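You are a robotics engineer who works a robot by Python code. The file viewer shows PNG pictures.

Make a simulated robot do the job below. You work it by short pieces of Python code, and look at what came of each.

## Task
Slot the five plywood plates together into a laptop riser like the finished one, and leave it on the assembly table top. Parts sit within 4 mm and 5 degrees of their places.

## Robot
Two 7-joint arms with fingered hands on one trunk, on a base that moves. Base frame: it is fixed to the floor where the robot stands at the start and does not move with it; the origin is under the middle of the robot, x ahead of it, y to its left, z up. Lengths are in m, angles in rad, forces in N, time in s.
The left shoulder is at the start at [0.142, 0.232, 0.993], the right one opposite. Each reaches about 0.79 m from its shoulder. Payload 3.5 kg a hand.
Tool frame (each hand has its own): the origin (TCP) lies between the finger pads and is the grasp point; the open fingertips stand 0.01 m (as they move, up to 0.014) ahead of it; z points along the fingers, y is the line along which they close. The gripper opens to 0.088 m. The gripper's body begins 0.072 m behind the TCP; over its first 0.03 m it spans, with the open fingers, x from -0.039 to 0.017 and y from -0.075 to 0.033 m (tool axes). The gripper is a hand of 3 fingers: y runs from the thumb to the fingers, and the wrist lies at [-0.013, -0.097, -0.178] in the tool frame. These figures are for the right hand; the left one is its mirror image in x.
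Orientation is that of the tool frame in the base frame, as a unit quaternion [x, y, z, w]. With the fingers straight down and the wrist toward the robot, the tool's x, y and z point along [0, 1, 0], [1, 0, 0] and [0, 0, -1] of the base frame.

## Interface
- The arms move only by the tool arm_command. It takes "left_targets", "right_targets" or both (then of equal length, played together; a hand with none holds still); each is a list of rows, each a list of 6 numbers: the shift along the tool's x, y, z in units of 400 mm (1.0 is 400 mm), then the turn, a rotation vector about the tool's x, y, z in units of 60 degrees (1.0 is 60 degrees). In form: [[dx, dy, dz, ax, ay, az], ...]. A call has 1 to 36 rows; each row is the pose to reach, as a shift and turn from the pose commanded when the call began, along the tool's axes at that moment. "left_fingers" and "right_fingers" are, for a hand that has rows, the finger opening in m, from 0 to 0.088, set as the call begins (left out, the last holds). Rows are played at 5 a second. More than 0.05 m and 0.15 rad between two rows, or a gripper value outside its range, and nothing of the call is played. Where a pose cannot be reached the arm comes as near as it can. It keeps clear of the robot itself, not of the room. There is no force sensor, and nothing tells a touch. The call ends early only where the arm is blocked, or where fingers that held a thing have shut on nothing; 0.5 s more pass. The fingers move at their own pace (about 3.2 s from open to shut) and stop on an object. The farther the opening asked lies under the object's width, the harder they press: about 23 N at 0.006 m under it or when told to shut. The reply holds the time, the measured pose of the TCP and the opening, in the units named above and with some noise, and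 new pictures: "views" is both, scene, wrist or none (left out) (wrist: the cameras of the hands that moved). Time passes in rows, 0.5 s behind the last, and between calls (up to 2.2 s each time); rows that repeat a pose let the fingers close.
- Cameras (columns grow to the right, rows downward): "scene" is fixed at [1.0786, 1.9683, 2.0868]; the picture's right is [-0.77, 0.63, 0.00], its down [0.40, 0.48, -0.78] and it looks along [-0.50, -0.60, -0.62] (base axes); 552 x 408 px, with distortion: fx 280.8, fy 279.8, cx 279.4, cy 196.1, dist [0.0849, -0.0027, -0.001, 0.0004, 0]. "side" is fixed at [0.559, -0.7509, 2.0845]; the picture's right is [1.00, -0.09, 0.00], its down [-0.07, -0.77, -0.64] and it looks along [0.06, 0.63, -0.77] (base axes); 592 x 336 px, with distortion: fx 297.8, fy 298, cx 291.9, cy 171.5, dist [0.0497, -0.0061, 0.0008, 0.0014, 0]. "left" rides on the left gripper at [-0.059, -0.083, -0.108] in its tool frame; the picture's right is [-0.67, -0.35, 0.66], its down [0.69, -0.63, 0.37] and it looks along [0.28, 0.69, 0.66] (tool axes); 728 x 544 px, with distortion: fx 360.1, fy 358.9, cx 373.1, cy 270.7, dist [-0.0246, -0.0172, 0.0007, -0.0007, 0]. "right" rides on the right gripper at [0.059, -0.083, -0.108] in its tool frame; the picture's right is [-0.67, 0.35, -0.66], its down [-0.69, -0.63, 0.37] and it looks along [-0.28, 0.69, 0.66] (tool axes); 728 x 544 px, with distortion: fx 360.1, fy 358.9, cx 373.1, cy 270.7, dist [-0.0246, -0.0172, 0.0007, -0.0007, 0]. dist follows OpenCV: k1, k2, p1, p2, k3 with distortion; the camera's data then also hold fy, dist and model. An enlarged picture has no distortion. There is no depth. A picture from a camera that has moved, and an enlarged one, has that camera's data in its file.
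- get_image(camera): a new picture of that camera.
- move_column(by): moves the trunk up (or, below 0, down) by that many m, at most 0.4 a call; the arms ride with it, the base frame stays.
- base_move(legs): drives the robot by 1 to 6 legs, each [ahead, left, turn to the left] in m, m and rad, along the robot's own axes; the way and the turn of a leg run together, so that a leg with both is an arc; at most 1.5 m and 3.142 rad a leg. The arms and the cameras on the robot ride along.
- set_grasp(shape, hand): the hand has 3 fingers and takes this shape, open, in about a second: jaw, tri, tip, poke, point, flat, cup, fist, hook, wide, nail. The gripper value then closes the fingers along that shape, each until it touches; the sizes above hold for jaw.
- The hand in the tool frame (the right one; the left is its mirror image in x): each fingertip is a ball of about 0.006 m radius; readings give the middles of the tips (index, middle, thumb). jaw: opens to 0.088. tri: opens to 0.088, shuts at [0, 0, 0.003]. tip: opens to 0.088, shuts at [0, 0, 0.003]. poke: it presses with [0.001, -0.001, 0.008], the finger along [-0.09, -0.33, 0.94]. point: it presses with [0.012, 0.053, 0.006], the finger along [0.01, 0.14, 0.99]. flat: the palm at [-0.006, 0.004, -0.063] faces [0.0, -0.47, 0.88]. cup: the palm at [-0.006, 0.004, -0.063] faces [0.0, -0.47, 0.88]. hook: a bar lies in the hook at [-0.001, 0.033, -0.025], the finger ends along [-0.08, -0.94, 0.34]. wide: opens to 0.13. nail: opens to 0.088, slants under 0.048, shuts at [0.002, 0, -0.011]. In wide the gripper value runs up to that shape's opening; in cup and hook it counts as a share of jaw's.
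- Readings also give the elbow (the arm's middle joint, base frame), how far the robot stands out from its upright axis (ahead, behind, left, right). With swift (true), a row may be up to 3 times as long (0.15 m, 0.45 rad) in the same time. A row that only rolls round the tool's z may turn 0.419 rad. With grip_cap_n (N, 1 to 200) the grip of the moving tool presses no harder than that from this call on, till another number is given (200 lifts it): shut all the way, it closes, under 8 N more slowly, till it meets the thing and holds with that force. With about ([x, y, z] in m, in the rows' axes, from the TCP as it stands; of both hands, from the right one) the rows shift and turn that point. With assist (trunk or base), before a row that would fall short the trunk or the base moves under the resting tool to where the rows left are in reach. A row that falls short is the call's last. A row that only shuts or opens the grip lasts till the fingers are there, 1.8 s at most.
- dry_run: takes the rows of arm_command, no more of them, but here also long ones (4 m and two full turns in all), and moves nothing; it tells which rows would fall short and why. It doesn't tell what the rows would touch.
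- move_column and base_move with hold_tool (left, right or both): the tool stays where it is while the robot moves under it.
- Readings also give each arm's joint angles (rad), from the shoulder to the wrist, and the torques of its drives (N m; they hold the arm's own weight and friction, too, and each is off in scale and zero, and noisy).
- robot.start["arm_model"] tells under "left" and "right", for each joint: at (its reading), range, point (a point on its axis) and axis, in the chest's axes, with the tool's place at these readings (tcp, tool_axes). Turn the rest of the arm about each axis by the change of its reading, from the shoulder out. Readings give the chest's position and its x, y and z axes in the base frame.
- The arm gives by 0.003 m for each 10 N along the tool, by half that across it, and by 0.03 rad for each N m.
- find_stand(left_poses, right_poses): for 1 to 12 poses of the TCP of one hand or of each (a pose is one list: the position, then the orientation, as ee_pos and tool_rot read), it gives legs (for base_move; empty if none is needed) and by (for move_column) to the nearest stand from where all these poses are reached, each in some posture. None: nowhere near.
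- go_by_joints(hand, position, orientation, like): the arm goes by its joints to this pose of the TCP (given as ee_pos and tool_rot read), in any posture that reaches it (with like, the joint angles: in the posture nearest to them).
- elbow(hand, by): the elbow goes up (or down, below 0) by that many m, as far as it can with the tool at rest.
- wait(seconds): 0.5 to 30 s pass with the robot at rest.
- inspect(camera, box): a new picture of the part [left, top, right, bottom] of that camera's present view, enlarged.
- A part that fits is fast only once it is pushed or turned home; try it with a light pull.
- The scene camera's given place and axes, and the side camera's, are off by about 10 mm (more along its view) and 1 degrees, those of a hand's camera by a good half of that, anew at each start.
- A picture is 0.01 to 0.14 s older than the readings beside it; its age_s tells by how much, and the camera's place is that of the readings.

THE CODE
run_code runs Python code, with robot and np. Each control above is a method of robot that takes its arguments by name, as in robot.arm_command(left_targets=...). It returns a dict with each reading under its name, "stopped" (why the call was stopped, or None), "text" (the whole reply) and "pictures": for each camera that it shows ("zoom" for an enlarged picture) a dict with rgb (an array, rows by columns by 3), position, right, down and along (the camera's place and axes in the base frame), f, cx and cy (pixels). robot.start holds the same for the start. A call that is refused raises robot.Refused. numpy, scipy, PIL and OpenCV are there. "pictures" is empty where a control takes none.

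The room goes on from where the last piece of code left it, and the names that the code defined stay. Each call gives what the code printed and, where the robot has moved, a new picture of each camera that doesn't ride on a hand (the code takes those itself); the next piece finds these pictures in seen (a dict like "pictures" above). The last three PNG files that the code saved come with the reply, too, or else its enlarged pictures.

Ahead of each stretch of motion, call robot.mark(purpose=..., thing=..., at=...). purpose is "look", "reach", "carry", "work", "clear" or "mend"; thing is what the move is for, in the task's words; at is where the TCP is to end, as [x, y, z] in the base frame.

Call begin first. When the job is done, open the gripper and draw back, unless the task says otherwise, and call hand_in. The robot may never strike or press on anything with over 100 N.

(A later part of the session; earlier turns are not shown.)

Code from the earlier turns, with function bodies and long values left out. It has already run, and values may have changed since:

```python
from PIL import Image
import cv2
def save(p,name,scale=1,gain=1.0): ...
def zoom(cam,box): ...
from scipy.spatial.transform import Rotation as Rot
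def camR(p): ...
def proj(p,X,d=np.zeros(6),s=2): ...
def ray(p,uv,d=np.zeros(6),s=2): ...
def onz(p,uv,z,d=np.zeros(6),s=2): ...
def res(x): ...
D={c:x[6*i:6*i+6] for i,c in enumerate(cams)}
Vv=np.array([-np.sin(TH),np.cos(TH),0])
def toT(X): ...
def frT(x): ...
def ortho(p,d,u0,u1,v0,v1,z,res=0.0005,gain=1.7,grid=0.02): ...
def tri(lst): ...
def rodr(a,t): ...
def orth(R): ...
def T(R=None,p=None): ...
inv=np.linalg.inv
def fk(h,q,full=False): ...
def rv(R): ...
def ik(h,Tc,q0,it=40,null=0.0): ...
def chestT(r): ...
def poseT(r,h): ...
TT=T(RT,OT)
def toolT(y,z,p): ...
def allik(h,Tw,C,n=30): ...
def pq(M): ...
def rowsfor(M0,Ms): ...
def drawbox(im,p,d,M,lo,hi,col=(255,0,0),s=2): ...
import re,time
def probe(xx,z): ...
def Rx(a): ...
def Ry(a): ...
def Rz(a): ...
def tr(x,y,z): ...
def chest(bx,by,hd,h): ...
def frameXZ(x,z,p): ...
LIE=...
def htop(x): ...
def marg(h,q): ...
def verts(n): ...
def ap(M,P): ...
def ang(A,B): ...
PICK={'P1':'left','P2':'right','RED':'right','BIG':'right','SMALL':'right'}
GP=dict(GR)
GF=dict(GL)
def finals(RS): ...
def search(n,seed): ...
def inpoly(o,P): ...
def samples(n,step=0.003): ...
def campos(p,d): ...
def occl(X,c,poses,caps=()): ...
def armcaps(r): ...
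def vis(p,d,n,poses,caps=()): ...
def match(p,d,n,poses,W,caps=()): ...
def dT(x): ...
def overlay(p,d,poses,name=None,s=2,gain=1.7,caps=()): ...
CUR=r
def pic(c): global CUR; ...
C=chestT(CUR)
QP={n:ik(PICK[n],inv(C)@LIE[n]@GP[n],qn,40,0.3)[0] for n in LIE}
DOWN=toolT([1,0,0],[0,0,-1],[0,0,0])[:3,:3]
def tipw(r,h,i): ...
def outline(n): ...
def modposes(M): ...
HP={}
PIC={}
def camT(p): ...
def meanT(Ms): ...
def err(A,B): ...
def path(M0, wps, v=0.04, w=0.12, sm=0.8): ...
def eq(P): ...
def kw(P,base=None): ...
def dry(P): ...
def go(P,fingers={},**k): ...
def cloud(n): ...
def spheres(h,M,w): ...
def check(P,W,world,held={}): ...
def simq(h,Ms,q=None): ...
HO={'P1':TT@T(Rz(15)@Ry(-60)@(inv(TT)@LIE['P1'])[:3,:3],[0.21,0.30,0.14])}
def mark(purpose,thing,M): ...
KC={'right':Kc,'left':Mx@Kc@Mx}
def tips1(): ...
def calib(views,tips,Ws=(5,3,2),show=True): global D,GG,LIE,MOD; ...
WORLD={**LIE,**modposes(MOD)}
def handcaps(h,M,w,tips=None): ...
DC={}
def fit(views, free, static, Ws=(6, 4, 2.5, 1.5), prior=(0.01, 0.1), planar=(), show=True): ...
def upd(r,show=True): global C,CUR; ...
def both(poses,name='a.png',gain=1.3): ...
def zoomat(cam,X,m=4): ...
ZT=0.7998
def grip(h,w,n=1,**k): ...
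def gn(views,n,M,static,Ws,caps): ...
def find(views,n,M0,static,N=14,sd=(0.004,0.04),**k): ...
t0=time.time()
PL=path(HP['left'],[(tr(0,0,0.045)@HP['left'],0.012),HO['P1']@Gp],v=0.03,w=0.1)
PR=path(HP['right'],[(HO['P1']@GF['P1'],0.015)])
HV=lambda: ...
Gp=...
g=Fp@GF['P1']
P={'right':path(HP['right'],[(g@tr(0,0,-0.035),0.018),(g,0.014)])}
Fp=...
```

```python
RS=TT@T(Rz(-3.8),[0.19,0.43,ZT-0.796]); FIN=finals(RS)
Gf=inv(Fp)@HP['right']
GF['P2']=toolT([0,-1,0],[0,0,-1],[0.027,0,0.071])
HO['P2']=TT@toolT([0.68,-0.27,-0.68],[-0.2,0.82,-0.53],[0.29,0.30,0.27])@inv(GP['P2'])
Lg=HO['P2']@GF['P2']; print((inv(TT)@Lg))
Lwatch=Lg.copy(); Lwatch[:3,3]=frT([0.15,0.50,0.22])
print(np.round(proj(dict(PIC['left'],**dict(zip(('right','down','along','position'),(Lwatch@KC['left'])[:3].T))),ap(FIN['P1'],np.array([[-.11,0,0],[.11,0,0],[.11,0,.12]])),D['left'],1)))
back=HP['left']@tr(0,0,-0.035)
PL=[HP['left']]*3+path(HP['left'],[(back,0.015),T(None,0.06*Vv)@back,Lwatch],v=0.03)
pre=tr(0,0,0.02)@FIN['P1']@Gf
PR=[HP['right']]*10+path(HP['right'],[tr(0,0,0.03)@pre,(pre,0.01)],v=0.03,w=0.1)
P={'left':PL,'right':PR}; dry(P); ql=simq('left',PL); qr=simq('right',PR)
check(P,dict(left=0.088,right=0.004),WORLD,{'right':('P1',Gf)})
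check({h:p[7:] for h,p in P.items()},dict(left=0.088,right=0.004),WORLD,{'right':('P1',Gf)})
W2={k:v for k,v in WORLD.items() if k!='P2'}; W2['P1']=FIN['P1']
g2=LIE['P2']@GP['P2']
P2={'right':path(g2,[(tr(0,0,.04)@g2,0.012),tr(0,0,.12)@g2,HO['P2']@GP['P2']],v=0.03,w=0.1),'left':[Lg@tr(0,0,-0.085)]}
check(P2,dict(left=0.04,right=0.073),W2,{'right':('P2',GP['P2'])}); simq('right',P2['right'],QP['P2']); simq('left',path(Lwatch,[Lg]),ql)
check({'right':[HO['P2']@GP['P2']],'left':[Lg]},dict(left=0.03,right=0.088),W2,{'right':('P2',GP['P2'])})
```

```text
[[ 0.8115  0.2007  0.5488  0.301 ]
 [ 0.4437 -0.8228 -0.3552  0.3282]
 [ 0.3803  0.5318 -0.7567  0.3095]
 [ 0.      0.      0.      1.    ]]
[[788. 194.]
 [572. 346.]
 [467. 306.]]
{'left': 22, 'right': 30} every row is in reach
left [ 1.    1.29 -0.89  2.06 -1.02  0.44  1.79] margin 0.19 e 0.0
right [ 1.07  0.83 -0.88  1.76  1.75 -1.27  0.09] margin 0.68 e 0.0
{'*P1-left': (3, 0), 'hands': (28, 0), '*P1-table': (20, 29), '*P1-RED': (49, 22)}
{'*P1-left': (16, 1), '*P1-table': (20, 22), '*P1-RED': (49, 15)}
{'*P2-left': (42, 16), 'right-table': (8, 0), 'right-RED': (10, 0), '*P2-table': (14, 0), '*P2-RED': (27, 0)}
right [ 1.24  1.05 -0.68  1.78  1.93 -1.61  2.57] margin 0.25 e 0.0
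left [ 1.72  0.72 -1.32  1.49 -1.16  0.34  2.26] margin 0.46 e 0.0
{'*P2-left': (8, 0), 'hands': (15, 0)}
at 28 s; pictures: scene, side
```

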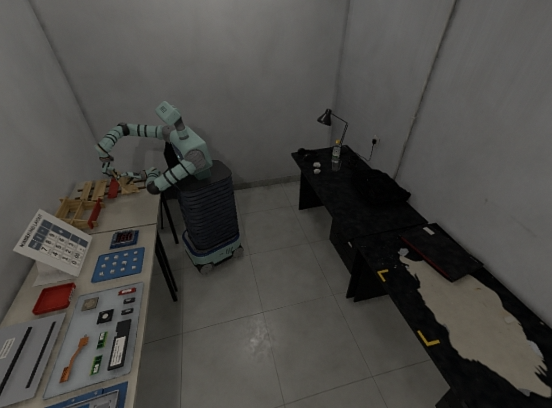

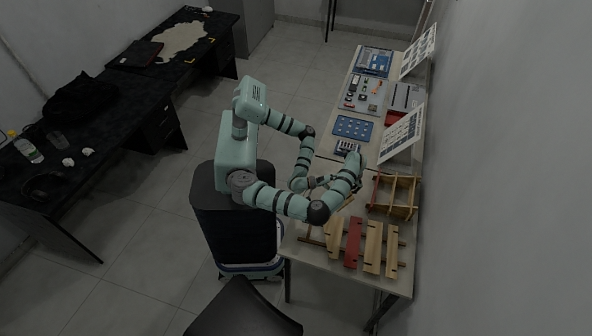

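```python
def simq(h,Ms,q=None,null=0.02,show=True):
    q=np.array(CUR[h+'_joint angles']) if q is None else np.array(q); mm=9; s=9; em=0
    for M in Ms: q,e=ik(h,inv(C)@M,q,12,null); mm=min(mm,marg(h,q)); s=min(s,-q[5]); em=max(em,e)
    if show: print(h,np.round(q,2),'margin',round(mm,2),'sing',round(s,2),'e',round(em,4))
    return q
qa=np.array([1.64,-0.18,-1.5,1.39,1.37,-1.89,2.47])
for nl in (0,0.01,0.03): simq('left',path(C@fk('left',qa),[HP['left']]),qa,nl)
qa=np.array([1.96,1.2,-1.26,1.92,1.98,-1.75,1.73])
for nl in (0,0.01,0.03): simq('left',path(C@fk('left',qa),[C@fk('left',[1.67,-0.17,-1.49,1.42,1.4,-1.91,2.5])]),qa,nl)
Lwatch=TT@T(Rz(-45)@Ry(-10)@DOWN,[0.19,0.52,0.22])
PL=[HP['left']]*3+path(HP['left'],[(back,0.015),T(None,0.06*Vv)@back,Lwatch],v=0.03)
ql=simq('left',PL); qr=simq('right',PR)
qr=simq('right',path(PR[-1],[tr(0,0,.08)@PR[-1],tr(0,0,.1)@g2,g2]),qr)
for yaw,pitch,roll,p in [(83,58,-40,(0.36,0.32,0.25)),(80,65,-25,(0.34,0.32,0.25)),(70,60,-20,(0.32,0.32,0.25)),(50,55,-10,(0.3,0.32,0.25)),(30,50,0,(0.28,0.32,0.25)),(0,45,0,(0.26,0.32,0.25)),(90,70,-35,(0.36,0.32,0.25)),(100,60,-35,(0.36,0.32,0.25))]:
    Rf=Rz(-yaw)@Ry(pitch)@(inv(TT)@LIE['P2'])[:3,:3]@Ry(roll)
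    F=TT@T(Rf@GP['P2'][:3,:3],p)@inv(GP['P2']); print(yaw,pitch,roll)
    simq('right',path(g2,[tr(0,0,.12)@g2,F@GP['P2']]),qr); q=simq('left',path(Lwatch,[F@GF['P2']@tr(0,0,-.08),F@GF['P2']]),ql); simq('left',path(F@GF['P2'],[FIN['P2']@GF['P2']]),q)
```

```text
left [ 1.43  0.19 -1.63  1.73  0.6  -2.54  3.  ] margin 0.0 sing 1.9 e 0.0028
left [ 1.41  0.19 -1.61  1.73  0.58 -2.53  2.98] margin 0.0 sing 1.9 e 0.0014
left [ 1.36  0.19 -1.57  1.73  0.47 -2.47  2.88] margin 0.01 sing 1.9 e 0.0
left [ 1.86 -0.17 -1.62  1.42  1.5  -1.71  2.53] margin 0.23 sing 1.71 e 0.0001
left [ 1.85 -0.17 -1.62  1.42  1.49 -1.72  2.53] margin 0.23 sing 1.72 e 0.0
left [ 1.84 -0.17 -1.61  1.42  1.49 -1.73  2.53] margin 0.23 sing 1.73 e 0.0
left [ 2.37  1.   -2.46  1.84  0.31  0.33  1.52] margin 0.1 sing -0.33 e 0.0
right [ 1.08  0.84 -0.9   1.76  1.76 -1.25  0.08] margin 0.68 sing 1.25 e 0.0
right [ 0.69  1.27 -0.95  2.15  0.89 -1.35  1.72] margin 0.24 sing 1.26 e 0.0
83 58 -40
right [ 1.24  0.95 -0.74  1.58  1.66 -1.36  2.3 ] margin 0.24 sing 1.36 e 0.0
left [ 1.8   0.62 -1.56  1.22  0.05  0.28  0.98] margin 0.13 sing -0.32 e 0.0
left [ 1.81  0.62 -2.18  1.03 -0.44  1.22  0.95] margin 0.39 sing -1.22 e 0.0
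80 65 -25
right [ 1.26  0.99 -0.77  1.57  1.87 -1.39  2.44] margin 0.24 sing 1.36 e 0.0
left [ 2.03  0.51 -1.91  1.02  0.09  0.63  1.16] margin 0.12 sing -0.63 e 0.0
left [ 1.83  0.61 -2.22  1.03 -0.4   1.22  0.92] margin 0.35 sing -1.22 e 0.0
70 60 -20
right [ 1.34  0.98 -0.83  1.51  2.04 -1.54  2.38] margin 0.24 sing 1.36 e 0.0
left [ 2.01  0.65 -1.85  1.29  0.22  0.35  1.24] margin 0.13 sing -0.35 e 0.0
left [ 1.83  0.61 -2.23  1.03 -0.39  1.22  0.92] margin 0.34 sing -1.22 e 0.0
50 55 -10
right [ 1.48  0.9  -0.94  1.33  2.31 -1.81  2.22] margin 0.24 sing 1.36 e 0.0
left [ 1.92  0.78 -1.7   1.59  0.34 -0.11  1.48] margin 0.13 sing -0.31 e 0.0
left [ 1.82  0.61 -2.21  1.03 -0.41  1.22  0.93] margin 0.36 sing -1.22 e 0.0
30 50 0
right [ 1.6   0.82 -1.07  1.21  2.47 -2.04  2.13] margin 0.24 sing 1.36 e 0.0
left [ 1.79  0.85 -1.57  1.85  0.29 -0.6   1.87] margin 0.13 sing -0.3 e 0.0
left [ 1.78  0.64 -2.11  1.03 -0.53  1.22  0.99] margin 0.46 sing -1.22 e 0.0
0 45 0
right [ 1.66  0.75 -1.1   1.18  2.5  -2.15  1.72] margin 0.24 sing 1.36 e 0.0
left [ 2.03  0.61 -1.77  2.08  0.77 -1.71  2.6 ] margin 0.12 sing -0.28 e 0.0
left [ 1.7   0.68 -1.92  1.03 -0.75  1.26  1.08] margin 0.4 sing -1.26 e 0.0
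90 70 -35
right [ 1.14  0.98 -0.69  1.65  1.58 -1.21  2.5 ] margin 0.24 sing 1.21 e 0.0
left [ 2.01  0.45 -1.87  0.89 -0.02  0.73  0.99] margin 0.12 sing -0.73 e 0.0
left [ 1.82  0.61 -2.21  1.03 -0.41  1.22  0.93] margin 0.35 sing -1.22 e 0.0
100 60 -35
right [ 1.25  0.94 -0.76  1.69  1.51 -1.51  2.86] margin 0.14 sing 1.36 e 0.0
left [ 1.85  0.28 -1.77  0.43 -0.09  1.25  0.73] margin 0.13 sing -1.25 e 0.0
left [ 1.81  0.62 -2.18  1.03 -0.44  1.22  0.95] margin 0.39 sing -1.22 e 0.0
at 28 s; pictures: none, as the robot has not moved
```

```python
def hopose(n,yaw,pitch,roll,p):
    Rf=Rz(yaw)@Ry(pitch)@(inv(TT)@LIE[n])[:3,:3]@Ry(roll)
    return TT@T(Rf@GP[n][:3,:3],p)@inv(GP[n])
HO['SMALL']=hopose('SMALL',0,45,0,(0.26,0.36,0.25)); HO['RED']=hopose('RED',0,45,0,(0.26,0.36,0.25)); HO['BIG']=hopose('BIG',0,-60,0,(0.28,0.38,0.23))
def seqL(ns): 
    o=[]
    for n in ns: o+=[HO[n]@GF[n]@tr(0,0,-.08),HO[n]@GF[n],tr(0,0,.06)@FIN[n]@GF[n],FIN[n]@GF[n],tr(0,0,.08)@FIN[n]@GF[n]]
    return o
def seqR(ns):
    o=[]
    for n in ns: o+=[tr(0,0,.1)@LIE[n]@GP[n],LIE[n]@GP[n],tr(0,0,.12)@LIE[n]@GP[n],HO[n]@GP[n]]
    return o
for a in [(-83,58,-40,(0.36,0.32,0.25)),(-50,55,-10,(0.3,0.32,0.25)),(-20,48,0,(0.28,0.34,0.25))]:
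    HO['P2']=hopose('P2',*a); print(a)
    dry({'left':[back,Lwatch]+seqL(['P2','SMALL','BIG','RED'])})
    dry({'right':[pre,tr(0,0,.08)@pre]+seqR(['P2','BIG','RED'])})
dry({'right':[pre,tr(0,0,.08)@pre]+seqR(['P2','SMALL','BIG'])})
r=robot.dry_run(**kw({'left':[back,Lwatch]})); print(r)
for q0 in ([1.35,0.19,-1.56,1.75,0.47,-2.49,2.87],[0.95,0.1,-1.05,1.75,-0.3,-2.0,2.1]):
    q,e=ik('left',inv(C)@HP['left'],q0); print(q,toT(ap(C,fk('left',q,True)[1][3])))
    M=HP['left']
    for N in [back,Lwatch]+seqL(['P2','SMALL','BIG']): q=simq('left',path(M,[N]),q); M=N
```

```text
(-83, 58, -40, (0.36, 0.32, 0.25))
{'left': 22} left hand would fall short: row 13, 14 (row 13: the arm is stretched; short by 0.032 m and 0.07 rad; another posture of the arm reaches the last pose; with assist the robot looks for a place from which the rows are in reach)
{'right': 14} right hand would fall short: row 10, 11 (row 10: the arm would meet the other arm; short by 0.089 m and 0.297 rad; another posture of the arm reaches the last pose; with assist the robot looks for a place from which the rows are in reach)
(-50, 55, -10, (0.3, 0.32, 0.25))
{'left': 22} left hand would fall short: row 13, 14 (row 13: the arm is stretched; short by 0.031 m and 0.07 rad; another posture of the arm reaches the last pose; with assist the robot looks for a place from which the rows are in reach)
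{'right': 14} right hand would fall short: row 10, 11 (row 10: the arm would meet the other arm; short by 0.093 m and 0.314 rad; another posture of the arm reaches the last pose; with assist the robot looks for a place from which the rows are in reach)
(-20, 48, 0, (0.28, 0.34, 0.25))
{'left': 22} left hand would fall short: row 13, 14 (row 13: the arm is stretched; short by 0.033 m and 0.07 rad; another posture of the arm reaches the last pose; with assist the robot looks for a place from which the rows are in reach)
{'right': 14} right hand would fall short: row 10, 11 (row 10: the arm would meet the other arm; short by 0.091 m and 0.314 rad; another posture of the arm reaches the last pose; with assist the robot looks for a place from which the rows are in reach)
{'right': 14} right hand would fall short: row 14 (row 14: the arm would meet the other arm; short by 0.089 m and 0.314 rad; the last pose is in reach with the trunk moved by -0.05 m; with assist the robot looks for a place from which the rows are in reach)
{'stopped': None, 'text': 'every row is in reach\nleft fingertips at the last pose, as now bent (base frame): [[0.939, 0.22, 1.019], [0.95, 0.227, 1.019], [0.909, 0.293, 1.006]]', 'every row is in reach': '', 'left fingertips at the last pose, as now bent (base frame)': [[0.939, 0.22, 1.019], [0.95, 0.227, 1.019], [0.909, 0.293, 1.006]], 'pictures': {}}
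[ 1.3568  0.1898 -1.5674  1.7338  0.4689 -2.4684  2.877 ] [-0.0007  0.553   0.2374]
left [ 1.24  0.18 -1.47  1.85  0.37 -2.54  2.74] margin 0.16 sing 2.47 e 0.0
left [ 2.38  0.99 -2.48  1.84  0.35  0.34  1.48] margin 0.09 sing -0.34 e 0.0
left [ 1.98  1.05 -1.62  2.18  0.5  -0.94  2.05] margin 0.11 sing -0.3 e 0.0
left [ 1.82  0.86 -1.62  1.96  0.32 -0.91  2.07] margin 0.35 sing 0.91 e 0.0
left [ 1.89  0.71 -2.09  1.1  -0.56  1.29  1.04] margin 0.47 sing -1.29 e 0.0
left [ 1.76  0.65 -2.06  1.03 -0.58  1.23  1.01] margin 0.48 sing -1.28 e 0.0
left [ 1.91  0.74 -2.04  1.11 -0.63  1.33  1.08] margin 0.51 sing -1.33 e 0.0
left [ 2.18  0.83 -1.85  2.3   0.79 -1.66  2.63] margin 0.21 sing -1.3 e 0.0
left [ 1.99  0.72 -1.86  2.06  0.59 -1.55  2.58] margin 0.23 sing 1.55 e 0.0
left [ 2.03  0.78 -2.02  1.95  1.16 -0.87  1.86] margin 0.43 sing 0.87 e 0.0
left [ 1.86  0.72 -1.99  1.88  0.99 -0.9   1.95] margin 0.56 sing 0.87 e 0.0
left [ 2.04  0.82 -1.97  1.96  1.24 -0.9   1.8 ] margin 0.55 sing 0.9 e 0.0
left [ 2.07  0.2  -1.73  0.33  2.79 -1.95  0.9 ] margin 0.08 sing 0.86 e 0.0493
left [ 2.04  0.27 -1.8   0.58  2.67 -1.71  0.89] margin 0.04 sing 1.71 e 0.0452
left [ 2.08  0.63 -2.04  1.56  1.52 -0.71  1.43] margin 0.25 sing 0.71 e 0.0
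left [ 1.94  0.58 -2.03  1.51  1.33 -0.69  1.55] margin 0.53 sing 0.68 e 0.0
left [ 2.08  0.67 -1.97  1.56  1.58 -0.77  1.39] margin 0.54 sing 0.69 e 0.0
[ 0.9085  0.0969 -1.1926  1.7276 -0.3272 -1.9213  2.156 ] [-0.0749  0.5412  0.1298]
left [ 0.87  0.08 -1.2   1.84 -0.33 -2.    2.1 ] margin 0.48 sing 1.93 e 0.0
left [ 1.57  1.22 -1.33  1.85  2.02 -0.77  0.02] margin 0.25 sing 0.64 e 0.0
left [ 1.53  0.97 -1.09  2.17  0.71 -1.09  1.61] margin 0.34 sing 0.58 e 0.0
left [ 1.44  0.79 -1.15  1.96  0.49 -0.98  1.58] margin 0.36 sing 0.98 e 0.0
left [ 2.03  0.59 -2.44  1.09 -0.17  1.29  0.83] margin 0.09 sing -1.29 e 0.0
left [ 1.87  0.57 -2.35  1.03 -0.25  1.22  0.85] margin 0.15 sing -1.28 e 0.0
left [ 2.01  0.67 -2.28  1.11 -0.36  1.31  0.94] margin 0.24 sing -1.31 e 0.0
left [ 1.95  0.87 -1.61  2.3   0.79 -1.74  2.45] margin 0.21 sing -1.28 e 0.0
left [ 1.82  0.75 -1.67  2.06  0.56 -1.58  2.41] margin 0.23 sing 1.58 e 0.0
left [ 1.86  0.84 -1.81  1.95  1.21 -1.03  1.77] margin 0.43 sing 1.03 e 0.0
left [ 1.72  0.77 -1.82  1.89  1.03 -1.02  1.84] margin 0.57 sing 1.02 e 0.0
left [ 1.89  0.86 -1.78  1.96  1.27 -1.05  1.74] margin 0.55 sing 1.02 e 0.0
left [ 2.05  0.2  -1.59  0.33  2.65 -1.99  0.93] margin 0.21 sing 1.04 e 0.0488
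left [ 1.99  0.28 -1.64  0.58  2.53 -1.77  0.94] margin 0.2 sing 1.77 e 0.0448
left [ 1.93  0.69 -1.82  1.56  1.48 -0.89  1.41] margin 0.38 sing 0.89 e 0.0
left [ 1.81  0.63 -1.83  1.52  1.31 -0.85  1.49] margin 0.73 sing 0.85 e 0.0
left [ 1.94  0.71 -1.78  1.56  1.53 -0.94  1.38] margin 0.74 sing 0.85 e 0.0
at 28 s; pictures: scene, side
```

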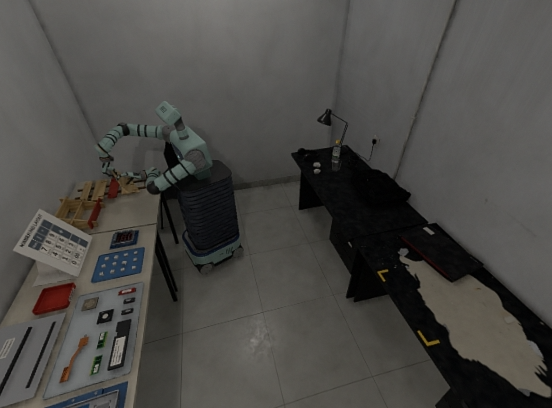

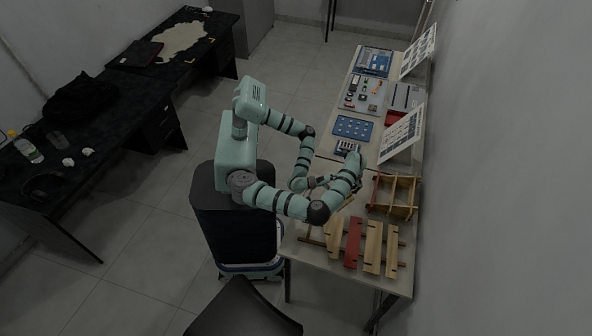

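```python
HO['P2']=hopose('P2',-25,48,0,(0.28,0.34,0.25))
Lwatch=HO['P2']@GF['P2']; Lwatch[:3,3]=frT([0.17,0.50,0.25])
PL=[HP['left']]*3+path(HP['left'],[(back,0.014),T(None,0.06*Vv)@back,Lwatch],v=0.03)
simq('left',PL); check({'left':PL},dict(left=0.088,right=0.004),WORLD,{'right':('P1',Gf)})
assert dry({'left':PL})
mark('clear','first side plate',Lwatch)
go({'left':PL},dict(left=0.088))
def allviews(n,M,hands=('left','right')):
    X=ap(M,verts(n)); return [(PIC[h],h) for h in hands]+[(zoomat(c,X),c) for c in('side','scene')]
def show4(vs,poses,name='a.png'):
    ims=[cv2.resize(overlay(p,DC.get(c,D[c]),poses,s=1,gain=1.3 if c in PIC else 1.7,caps=armcaps(CUR)),None,fx=728/p['rgb'].shape[1],fy=728/p['rgb'].shape[1],interpolation=cv2.INTER_CUBIC) for p,c in vs]
    ims=[np.pad(i,((0,546-i.shape[0]),(0,0),(0,0))) for i in ims]
    if len(ims)%2: ims.append(ims[0]*0)
    Image.fromarray(np.vstack([np.hstack(ims[i:i+2]) for i in range(0,len(ims),2)])).save(name)
vs=allviews('P1',Fp); Fp=find(vs,'P1',Fp,WORLD); Gf=inv(Fp)@HP['right']; print(Gf)
show4(vs,{'P1':Fp})
```

```text
left [ 1.85  1.37 -1.9   2.3  -0.27 -0.66  2.35] margin 0.14 sing 0.66 e 0.0
{'*P1-left': (3, 0), 'hands': (28, 0)}
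{'left': 17} every row is in reach
left [169.7 499.1 248.7] w 0.0868 q [ 1.78  1.39 -1.8   2.33 -0.19 -0.66  2.26] tips [[-0.0051, 0.0461, 0.0033], [0.0091, 0.0509, 0.0039], [0.0001, -0.0504, 0.0011]] elb [-0.17  0.79  0.44] read-vis [-0.5 -0.5  0.3]
right [249.7 280.1 202.2] w 0.0018 q [ 1.69  0.96 -1.32  1.62  2.18 -1.84  1.68] tips [[0.0043, 0.0061, 0.0026], [-0.0092, -0.0008, 0.0003], [0.0093, -0.0078, 0.0021]] elb [0.15 0.   0.41] read-vis [ 0.1  0.2 -0.1]
t 33.3 stopped None chest [0.4171, 0.184, 1.1421]
left err [-0.3 -0.9 -1.3] [-0.17 -0.29  0.07]
scores [122, 114, 113, 112, 111, 107, 107, 99, 91, 89, 86, 86, 82, 76]
P1 shift [ 0.2 -0.1 -0.5] [-0.07 -0.07 -0.22] sd [0.27 0.29 0.22] [0.35 0.14 0.18] [('left', 119, 0.38), ('right', 45, 0.56), ('side', 41, 0.62), ('scene', 29, 0.7)]
P1 from expected [ 2.3 -0.2 -5.3] [-3.88  1.18 -3.94]
[[-0.9913 -0.1267 -0.0344  0.0317]
 [-0.1277  0.9914  0.0281 -0.0031]
 [ 0.0305  0.0323 -0.999   0.0745]
 [ 0.      0.      0.      1.    ]]
at 33 s; pictures: scene, side, a.png
```

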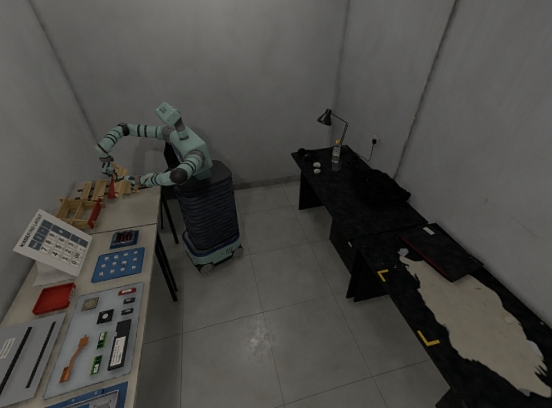

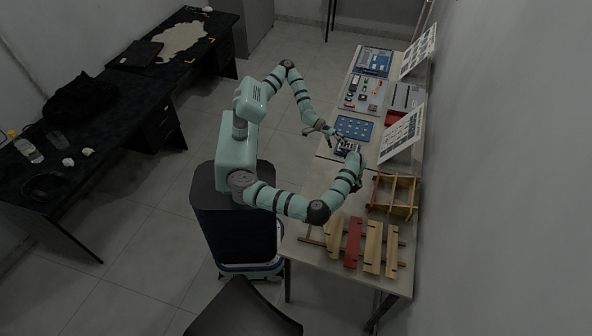

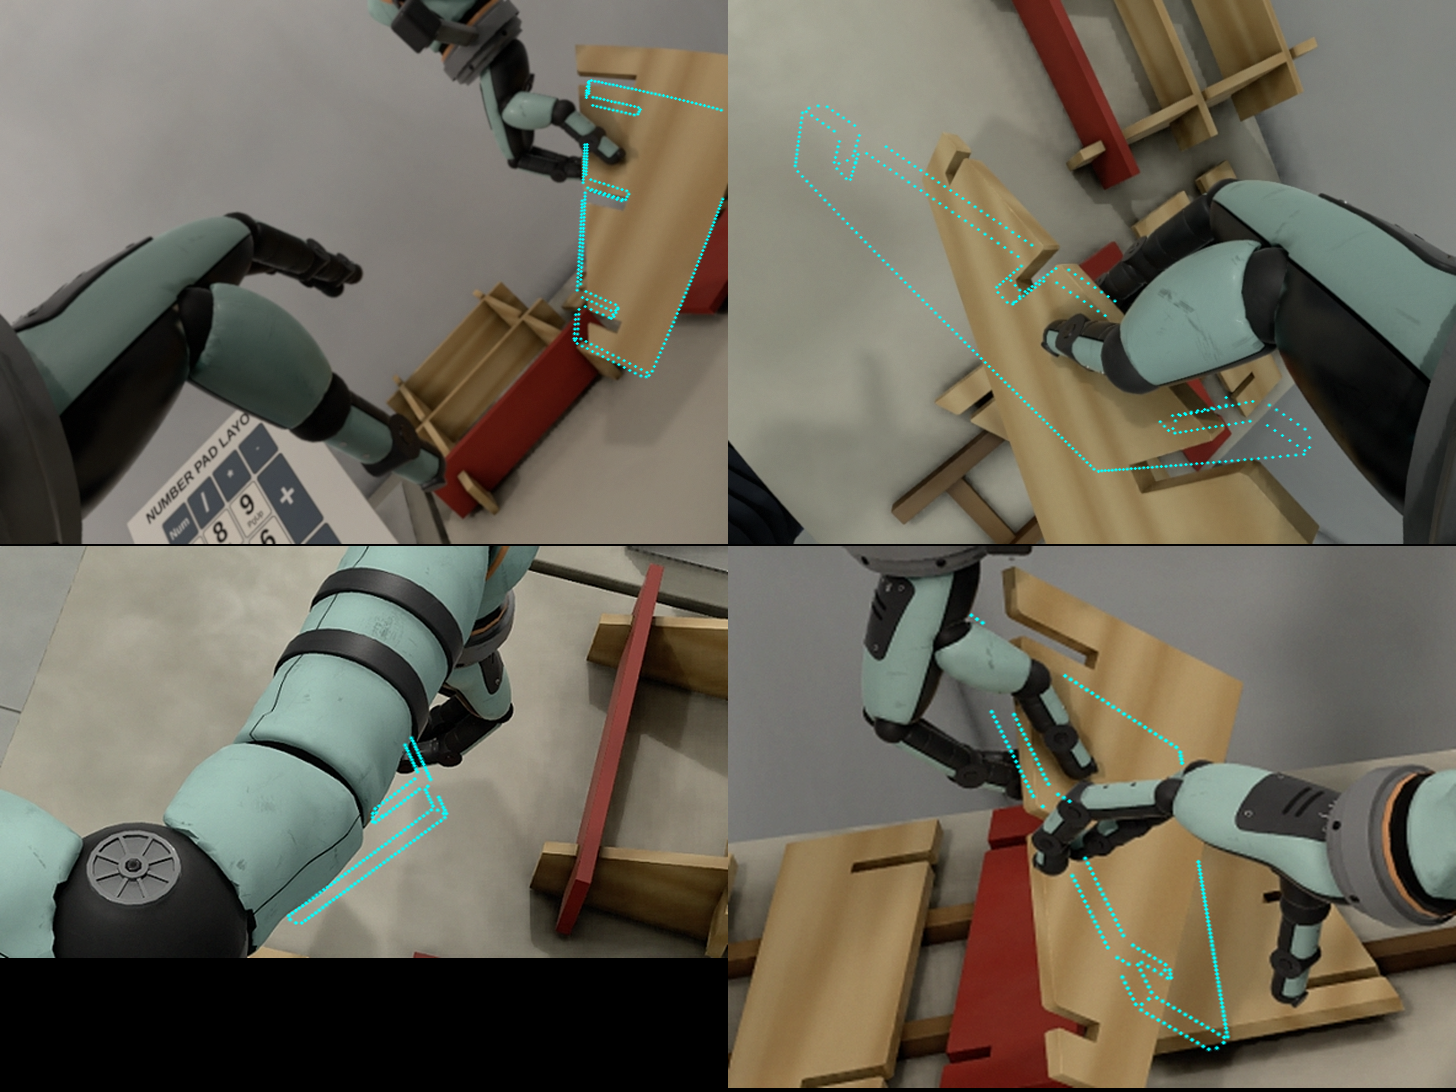

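```python
old=PIC['right']['rgb'].copy()
upd(CUR,False)
print(np.abs(cv2.GaussianBlur(old.astype(float)-PIC['right']['rgb'],(0,0),2)).max())
M0=HP['right']@T(Rz(30))@inv(GF['P1'])
vs=allviews('P1',M0); Fp=find(vs,'P1',M0,WORLD,N=40,sd=(0.005,0.1)); Gf=inv(Fp)@HP['right']; print(Gf)
print(np.degrees(Rot.from_matrix((inv(GF['P1'])@Gf)[:3,:3]).as_rotvec()))
print(ap(Gf,CUR['right_fingertips'])*1000)
show4(vs,{'P1':Fp})
X=ap(HP['right'],np.array([[.03,.03,.02],[-.03,-.03,.02],[.03,-.03,-.06],[-.03,.03,-.06]]))
Image.fromarray(np.hstack([np.clip(zoomat(h,X)['rgb']*1.7,0,255).astype(np.uint8) for h in('left','right')])).save('b.png')
```

```text
5.798660273591575
scores [489, 485, 484, 484, 483, 483, 483, 483, 334, 208, 199, 180, 175, 174, 170, 162, 159, 158, 155, 151, 150, 144, 142, 139, 130, 126, 125, 123, 112, 112, 109, 100, 99, 98, 98, 97, 97, 84, 80, 68]
P1 shift [-0.   0.1  0.1] [-0.06  0.03 -0.02] sd [0.14 0.17 0.15] [0.17 0.09 0.11] [('left', 226, 0.23), ('right', 259, 0.52), ('scene', 292, 0.4)]
P1 from expected [ -5.9 -10.6   0.7] [-11.68   3.74  -4.18]
[[-0.7699 -0.6168 -0.1638  0.0321]
 [-0.6277  0.7782  0.0203  0.0034]
 [ 0.115   0.1184 -0.9863  0.0722]
 [ 0.      0.      0.      1.    ]]
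[ -4.3142   8.6694 -38.7045]
[[24.6337  5.4592 70.8967]
 [39.66    8.5171 70.7961]
 [29.4391 -8.5063 70.3184]]
at 33 s; pictures: a.png, b.png
```

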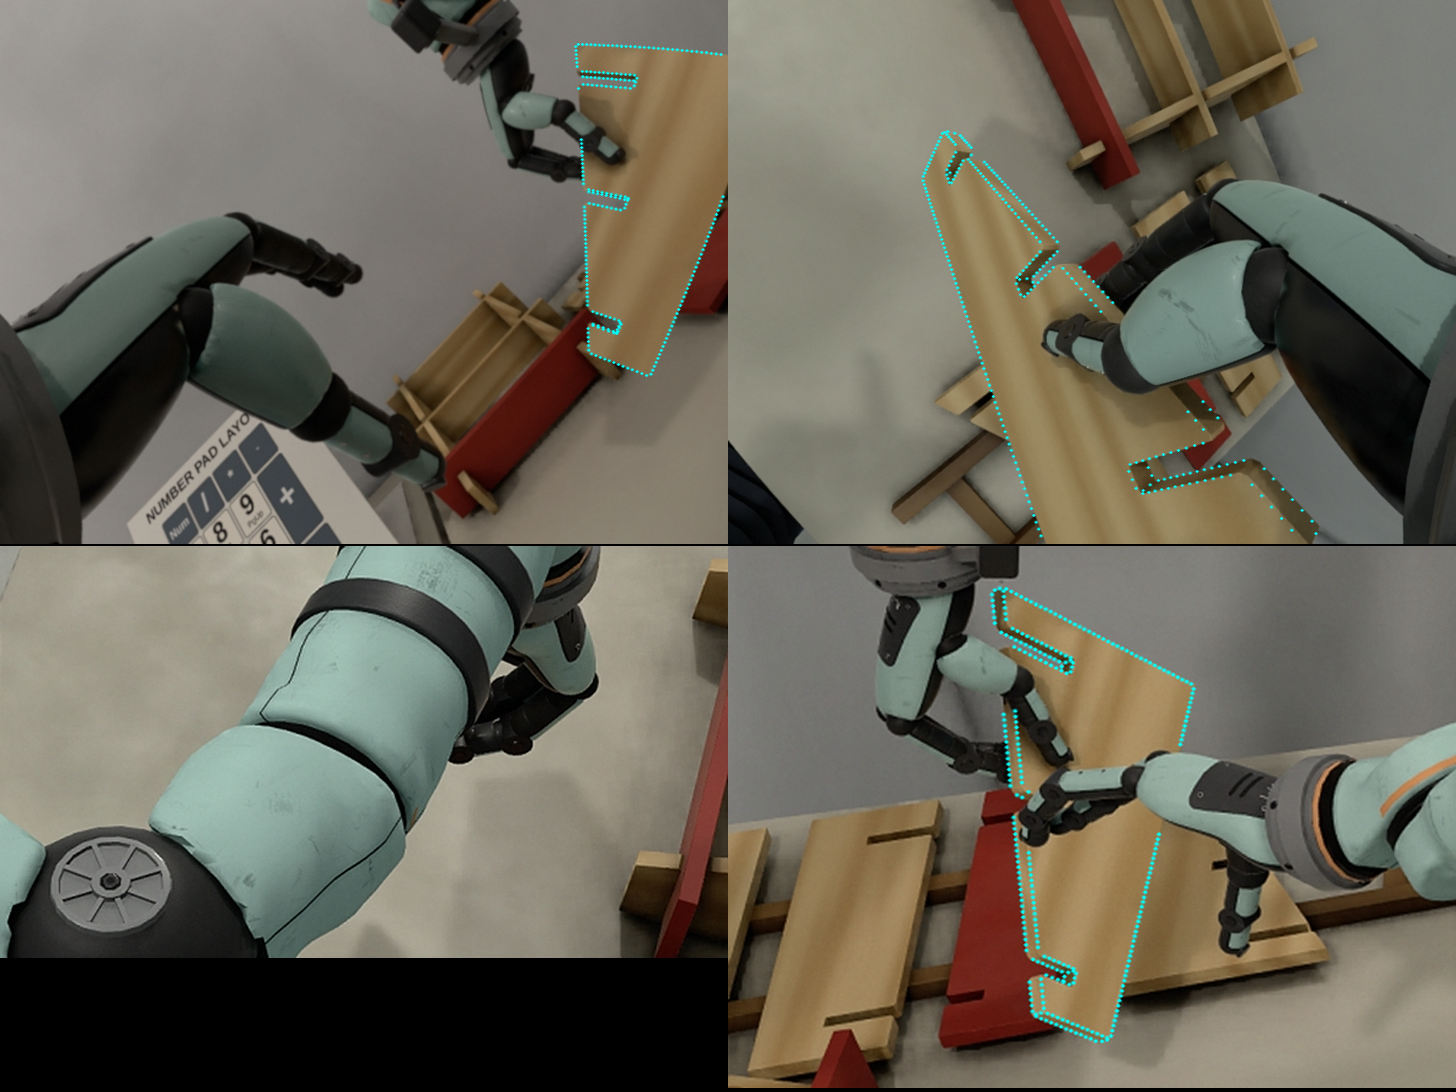

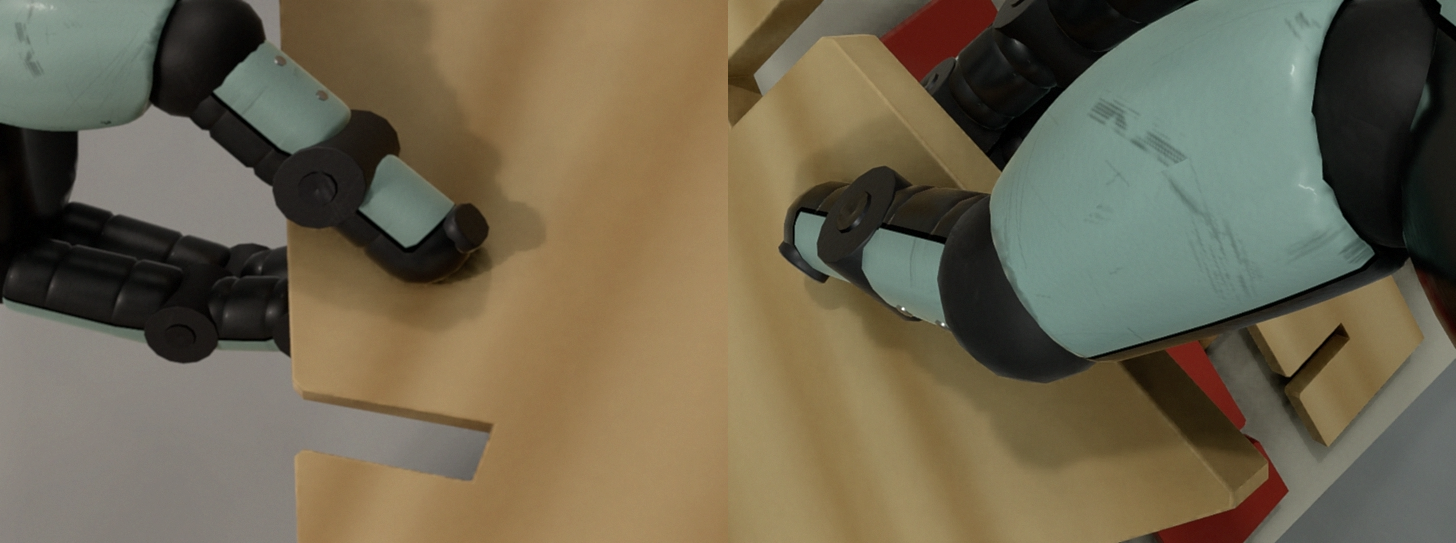

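```python
pre=tr(0,0,0.04)@FIN['P1']@GF['P1']@T(Rz(-10))
P={'right':path(HP['right'],[tr(0,0,0.02)@pre,(pre,0.01)],v=0.025,w=0.09)}
for G in (Gf,GF['P1']): check(P,dict(left=0.088,right=0.004),WORLD,{'right':('P1',G)})
assert dry(P)
mark('carry','first side plate',FIN['P1']@GF['P1'])
go(P)
def inhand(n,h,G,N=14,sd=(0.004,0.04),fixed=True):
    global vs
    M0=HP[h]@inv(G); vs=allviews(n,M0) if fixed else HV(); F=find(vs,n,M0,WORLD,N=N,sd=sd); G=inv(F)@HP[h]
    ref=GP[n] if h==PICK[n] else GF[n]
    print('in hand rot',np.round(np.degrees(Rot.from_matrix((inv(ref)@G)[:3,:3]).as_rotvec()),2),'pos',np.round(G[:3,3]*1000,1),'tips',np.round(ap(G,CUR[h+'_fingertips'])*1000,1).tolist())
    return F,G
Fp,Gf=inhand('P1','right',Gf,20,(0.004,0.08))
show4(vs,{'P1':Fp})
```

```text
{'*P1-table': (18, 21), '*P1-P2': (47, 21), '*P1-RED': (39, 21)}
{'*P1-table': (40, 21)}
{'right': 22} every row is in reach
left [169.6 498.9 248.6] w 0.0868 q [ 1.77  1.39 -1.8   2.33 -0.2  -0.66  2.26] tips [[-0.0051, 0.0461, 0.0033], [0.0091, 0.0509, 0.0039], [0.0001, -0.0504, 0.0011]] elb [-0.17  0.79  0.44] read-vis [-0.5 -0.5  0.4]
right [215.9 331.9 115.9] w 0.0011 q [ 1.1   0.85 -0.84  1.75  1.89 -1.35 -0.04] tips [[0.0071, 0.0044, 0.002], [-0.0083, 0.0079, 0.0036], [-0.0043, -0.0086, 0.002]] elb [ 0.13 -0.03  0.25] read-vis [-0.2  0.2  0.5]
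t 39.0 stopped None chest [0.415, 0.1848, 1.1431]
right err [ 0.2 -1.2 -0.9] [ 0.27 -0.09 -0.13]
scores [50, 49, 49, 49, 46, 44, 44, 41, 39, 38, 38, 37, 37, 36, 35, 35, 35, 33, 32, 31]
P1 shift [ 0.1 -0.   0.1] [ 0.15  0.01 -0.11] sd [0.25 0.26 0.33] [0.25 0.23 0.18] [('left', 16, 0.58), ('right', 28, 0.61), ('side', 6, 0.77), ('scene', 40, 0.28)]
P1 from expected [-0.5  5.6  1.5] [ 2.7  -1.79  3.95]
in hand rot [ -0.92   9.87 -34.99] pos [35.7  1.6 69.6] tips [[27.1, 1.1, 69.0], [37.2, 12.7, 65.3], [43.7, -3.0, 66.4]]
at 39 s; pictures: scene, side, a.png
```

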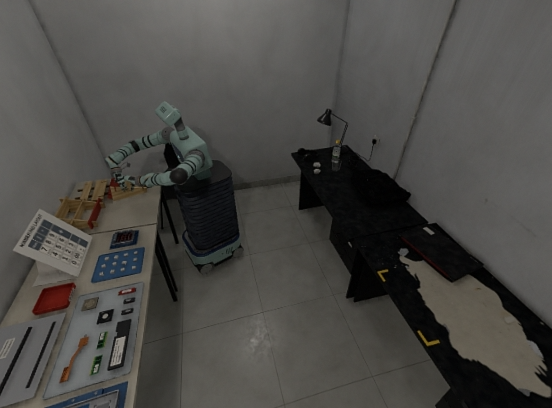

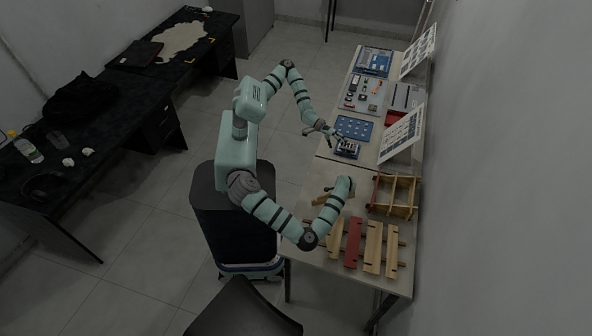

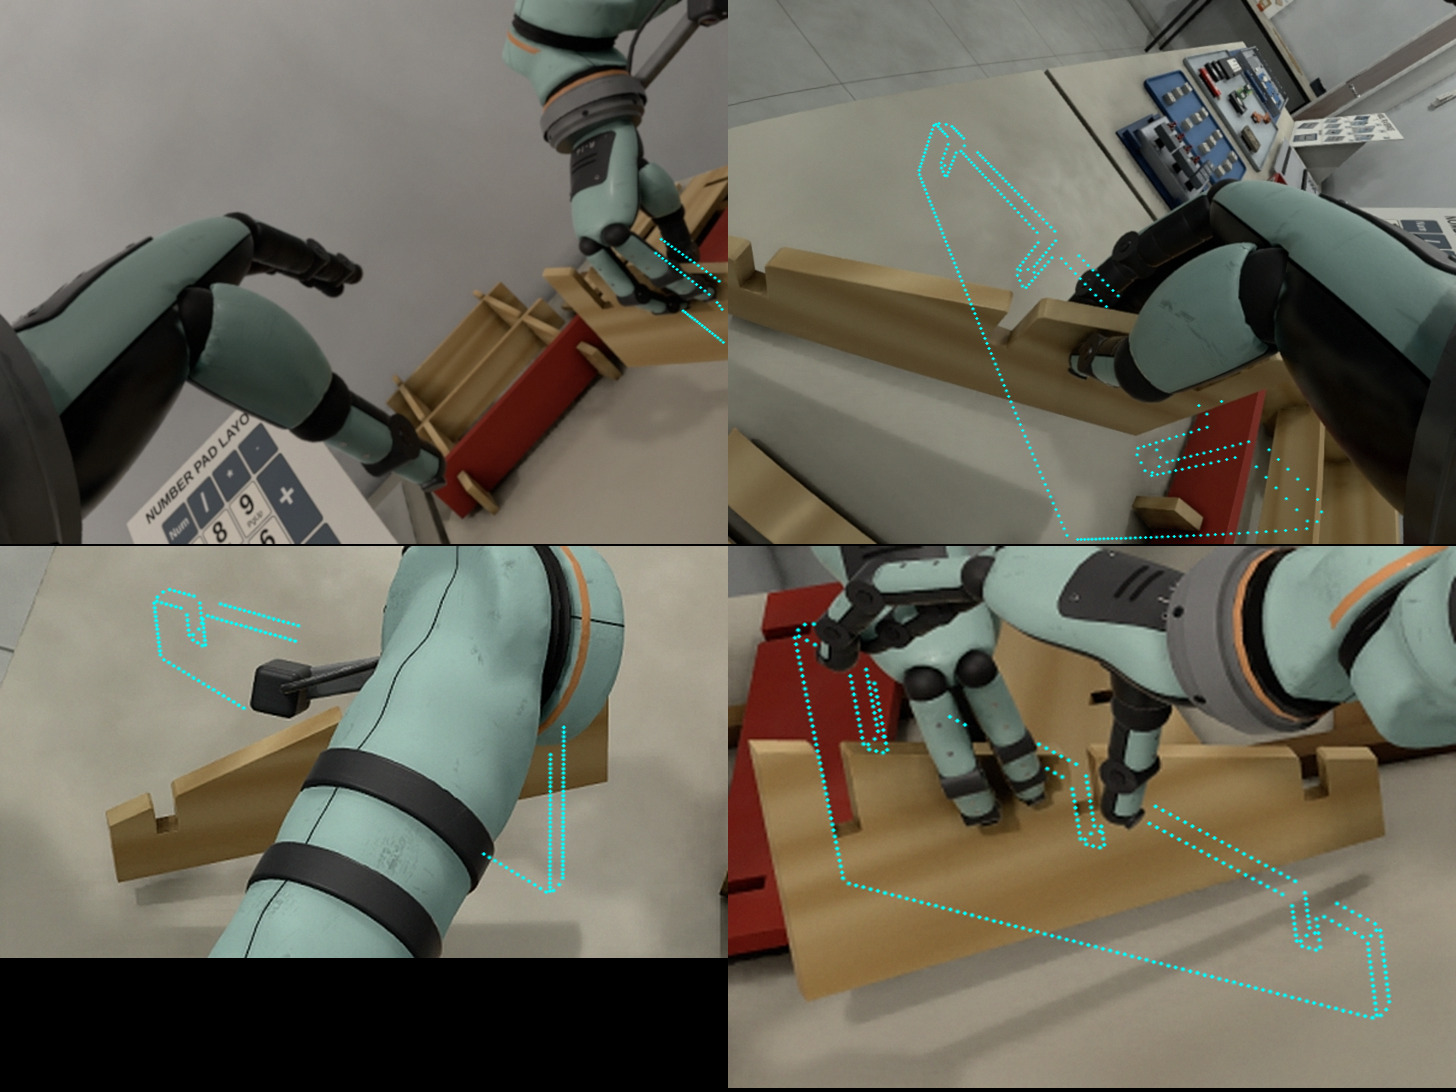

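```python
Fp,Gf=inhand('P1','right',GF['P1']@T(Rz(22)),24,(0.004,0.08))
r=robot.get_image(camera='right'); print(r['text'],r['taken'])
for i in range(3):
    upd(CUR,False); F_,G_=inhand('P1','right',Gf,6,(0.002,0.08),False)
    print(robot.get_image(camera='right')['text'])
show4(vs,{'P1':F_})
```

```text
scores [588, 586, 277, 218, 166, 162, 137, 112, 89, 84, 82, 80, 79, 78, 78, 77, 73, 70, 67, 67, 65, 61, 59, 59]
P1 shift [-0.   0.   0.1] [-0.03 -0.01  0.03] sd [0.07 0.09 0.1 ] [0.1  0.06 0.05] [('left', 125, 0.28), ('right', 217, 0.25), ('side', 101, 0.43), ('scene', 312, 0.21)]
P1 from expected [16.  -1.4 -3.8] [-2.69 -9.88 -4.68]
in hand rot [-5.49  8.71 17.27] pos [27.9  1.4 74.6] tips [[22.3, 7.9, 74.1], [37.7, 7.0, 70.3], [29.1, -7.7, 71.3]]
taken 
scores [274, 274, 274, 273, 273, 134]
P1 shift [ 0.1  0.  -0. ] [ 0.02 -0.01 -0.  ] sd [0.27 0.17 0.33] [0.11 0.15 0.08] [('left', 125, 0.29), ('right', 218, 0.21)]
P1 from expected [ 0.1  0.1 -0.1] [ 0.07  0.09 -0.01]
in hand rot [-5.4   8.65 17.24] pos [27.9  1.5 74.7] tips [[22.3, 7.9, 74.1], [37.7, 7.0, 70.3], [29.1, -7.7, 71.4]]
taken
scores [275, 274, 274, 273, 272, 128]
P1 shift [ 0.1  0.  -0. ] [ 0.04 -0.   -0.  ] sd [0.27 0.17 0.33] [0.11 0.15 0.08] [('left', 125, 0.32), ('right', 217, 0.22)]
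P1 from expected [ 0.1  0.1 -0.1] [ 0.08  0.07 -0.01]
in hand rot [-5.39  8.67 17.24] pos [27.9  1.5 74.7] tips [[22.3, 7.9, 74.2], [37.7, 7.0, 70.4], [29.1, -7.7, 71.4]]
taken
scores [275, 274, 273, 273, 273, 130]
P1 shift [ 0.1  0.  -0. ] [0.03 0.   0.  ] sd [0.27 0.17 0.33] [0.11 0.15 0.08] [('left', 124, 0.29), ('right', 217, 0.22)]
P1 from expected [ 0.1  0.1 -0.1] [ 0.07  0.08 -0.01]
in hand rot [-5.4   8.66 17.24] pos [27.9  1.5 74.7] tips [[22.3, 7.9, 74.2], [37.7, 7.0, 70.4], [29.1, -7.7, 71.4]]
taken
at 39 s; pictures: a.png
```

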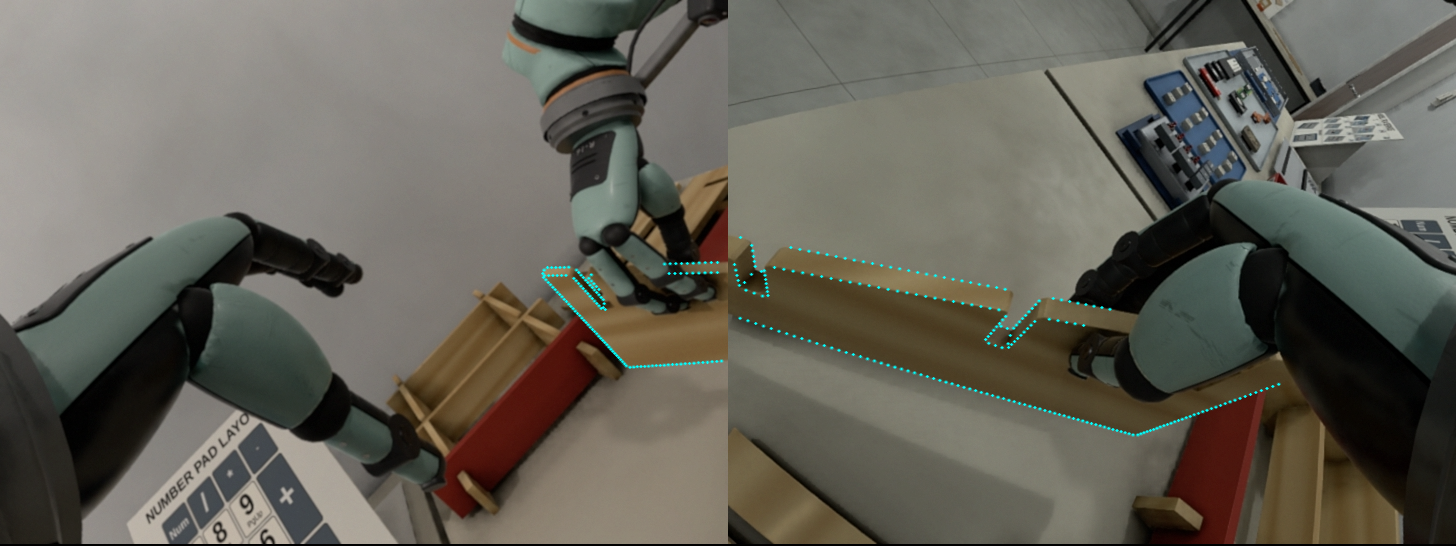

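```python
print('lowest',ap(F_,verts('P1'))[:,2].min()-ZT)
Gmid=GF['P1']@T(Ry(5)); Gmid[:3,3]=[0.028,0.001,0.074]
pre=tr(0,0,0.02)@FIN['P1']@Gmid
go({'right':path(HP['right'],[(pre,0.008)],w=0.09)},grip_cap_n=8)
def yawguess(h):
    t=np.array(CUR[h+'_fingertips']); d=(t[0]+t[1])/2-t[2]; return np.degrees(np.arctan2(d[0]+(0.002 if h=='right' else -0.002),d[1]))
print(yawguess('right'))
Fp,Gf=inhand('P1','right',Gmid@T(Rz(yawguess('right'))),30,(0.004,0.1))
print(err(Fp,FIN['P1']))
show4(vs,{'P1':Fp})
```

```text
lowest 0.019248109681244796
left [169.4 498.9 248.7] w 0.0868 q [ 1.77  1.39 -1.8   2.33 -0.2  -0.66  2.26] tips [[-0.0051, 0.0461, 0.0033], [0.0091, 0.0509, 0.0039], [0.0001, -0.0504, 0.0011]] elb [-0.17  0.79  0.44] read-vis [-0.4 -0.5  0.3]
right [211.9 333.7  98. ] w 0.0041 q [ 1.07  0.85 -0.86  1.76  1.82 -1.29  0.13] tips [[0.0045, 0.0058, 0.003], [-0.0093, 0.0046, 0.0022], [0.0013, -0.011, 0.0029]] elb [ 0.13 -0.03  0.25] read-vis [ 0.7  1.2 -0.1]
t 40.8 stopped None chest [0.415, 0.1849, 1.1431]
right err [ 0.2 -0.6  0.2] [-0.06 -0.06  0.47]
-5.9905947179247905
scores [680, 679, 679, 679, 678, 678, 678, 677, 677, 257, 217, 215, 181, 163, 153, 148, 145, 143, 136, 131, 123, 119, 115, 97, 96, 86, 81, 78, 78, 76]
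P1 shift [ 0.  -0.  -0.1] [ 0.02  0.   -0.  ] sd [0.06 0.08 0.09] [0.08 0.05 0.04] [('left', 45, 0.41), ('right', 317, 0.24), ('side', 179, 0.25), ('scene', 326, 0.23)]
P1 from expected [ 6.5 -0.1 -3.7] [-1.38 -6.66 -4.95]
in hand rot [ -0.68  11.73 -11.  ] pos [30.6  1.9 74.5] tips [[24.5, 6.7, 72.6], [38.2, 8.1, 70.6], [30.8, -9.2, 71.6]]
(array([ 6.9,  1.2, 16.5]), array([ -1.64,  -6.73, -10.48]))
at 41 s; pictures: scene, side, a.png
```

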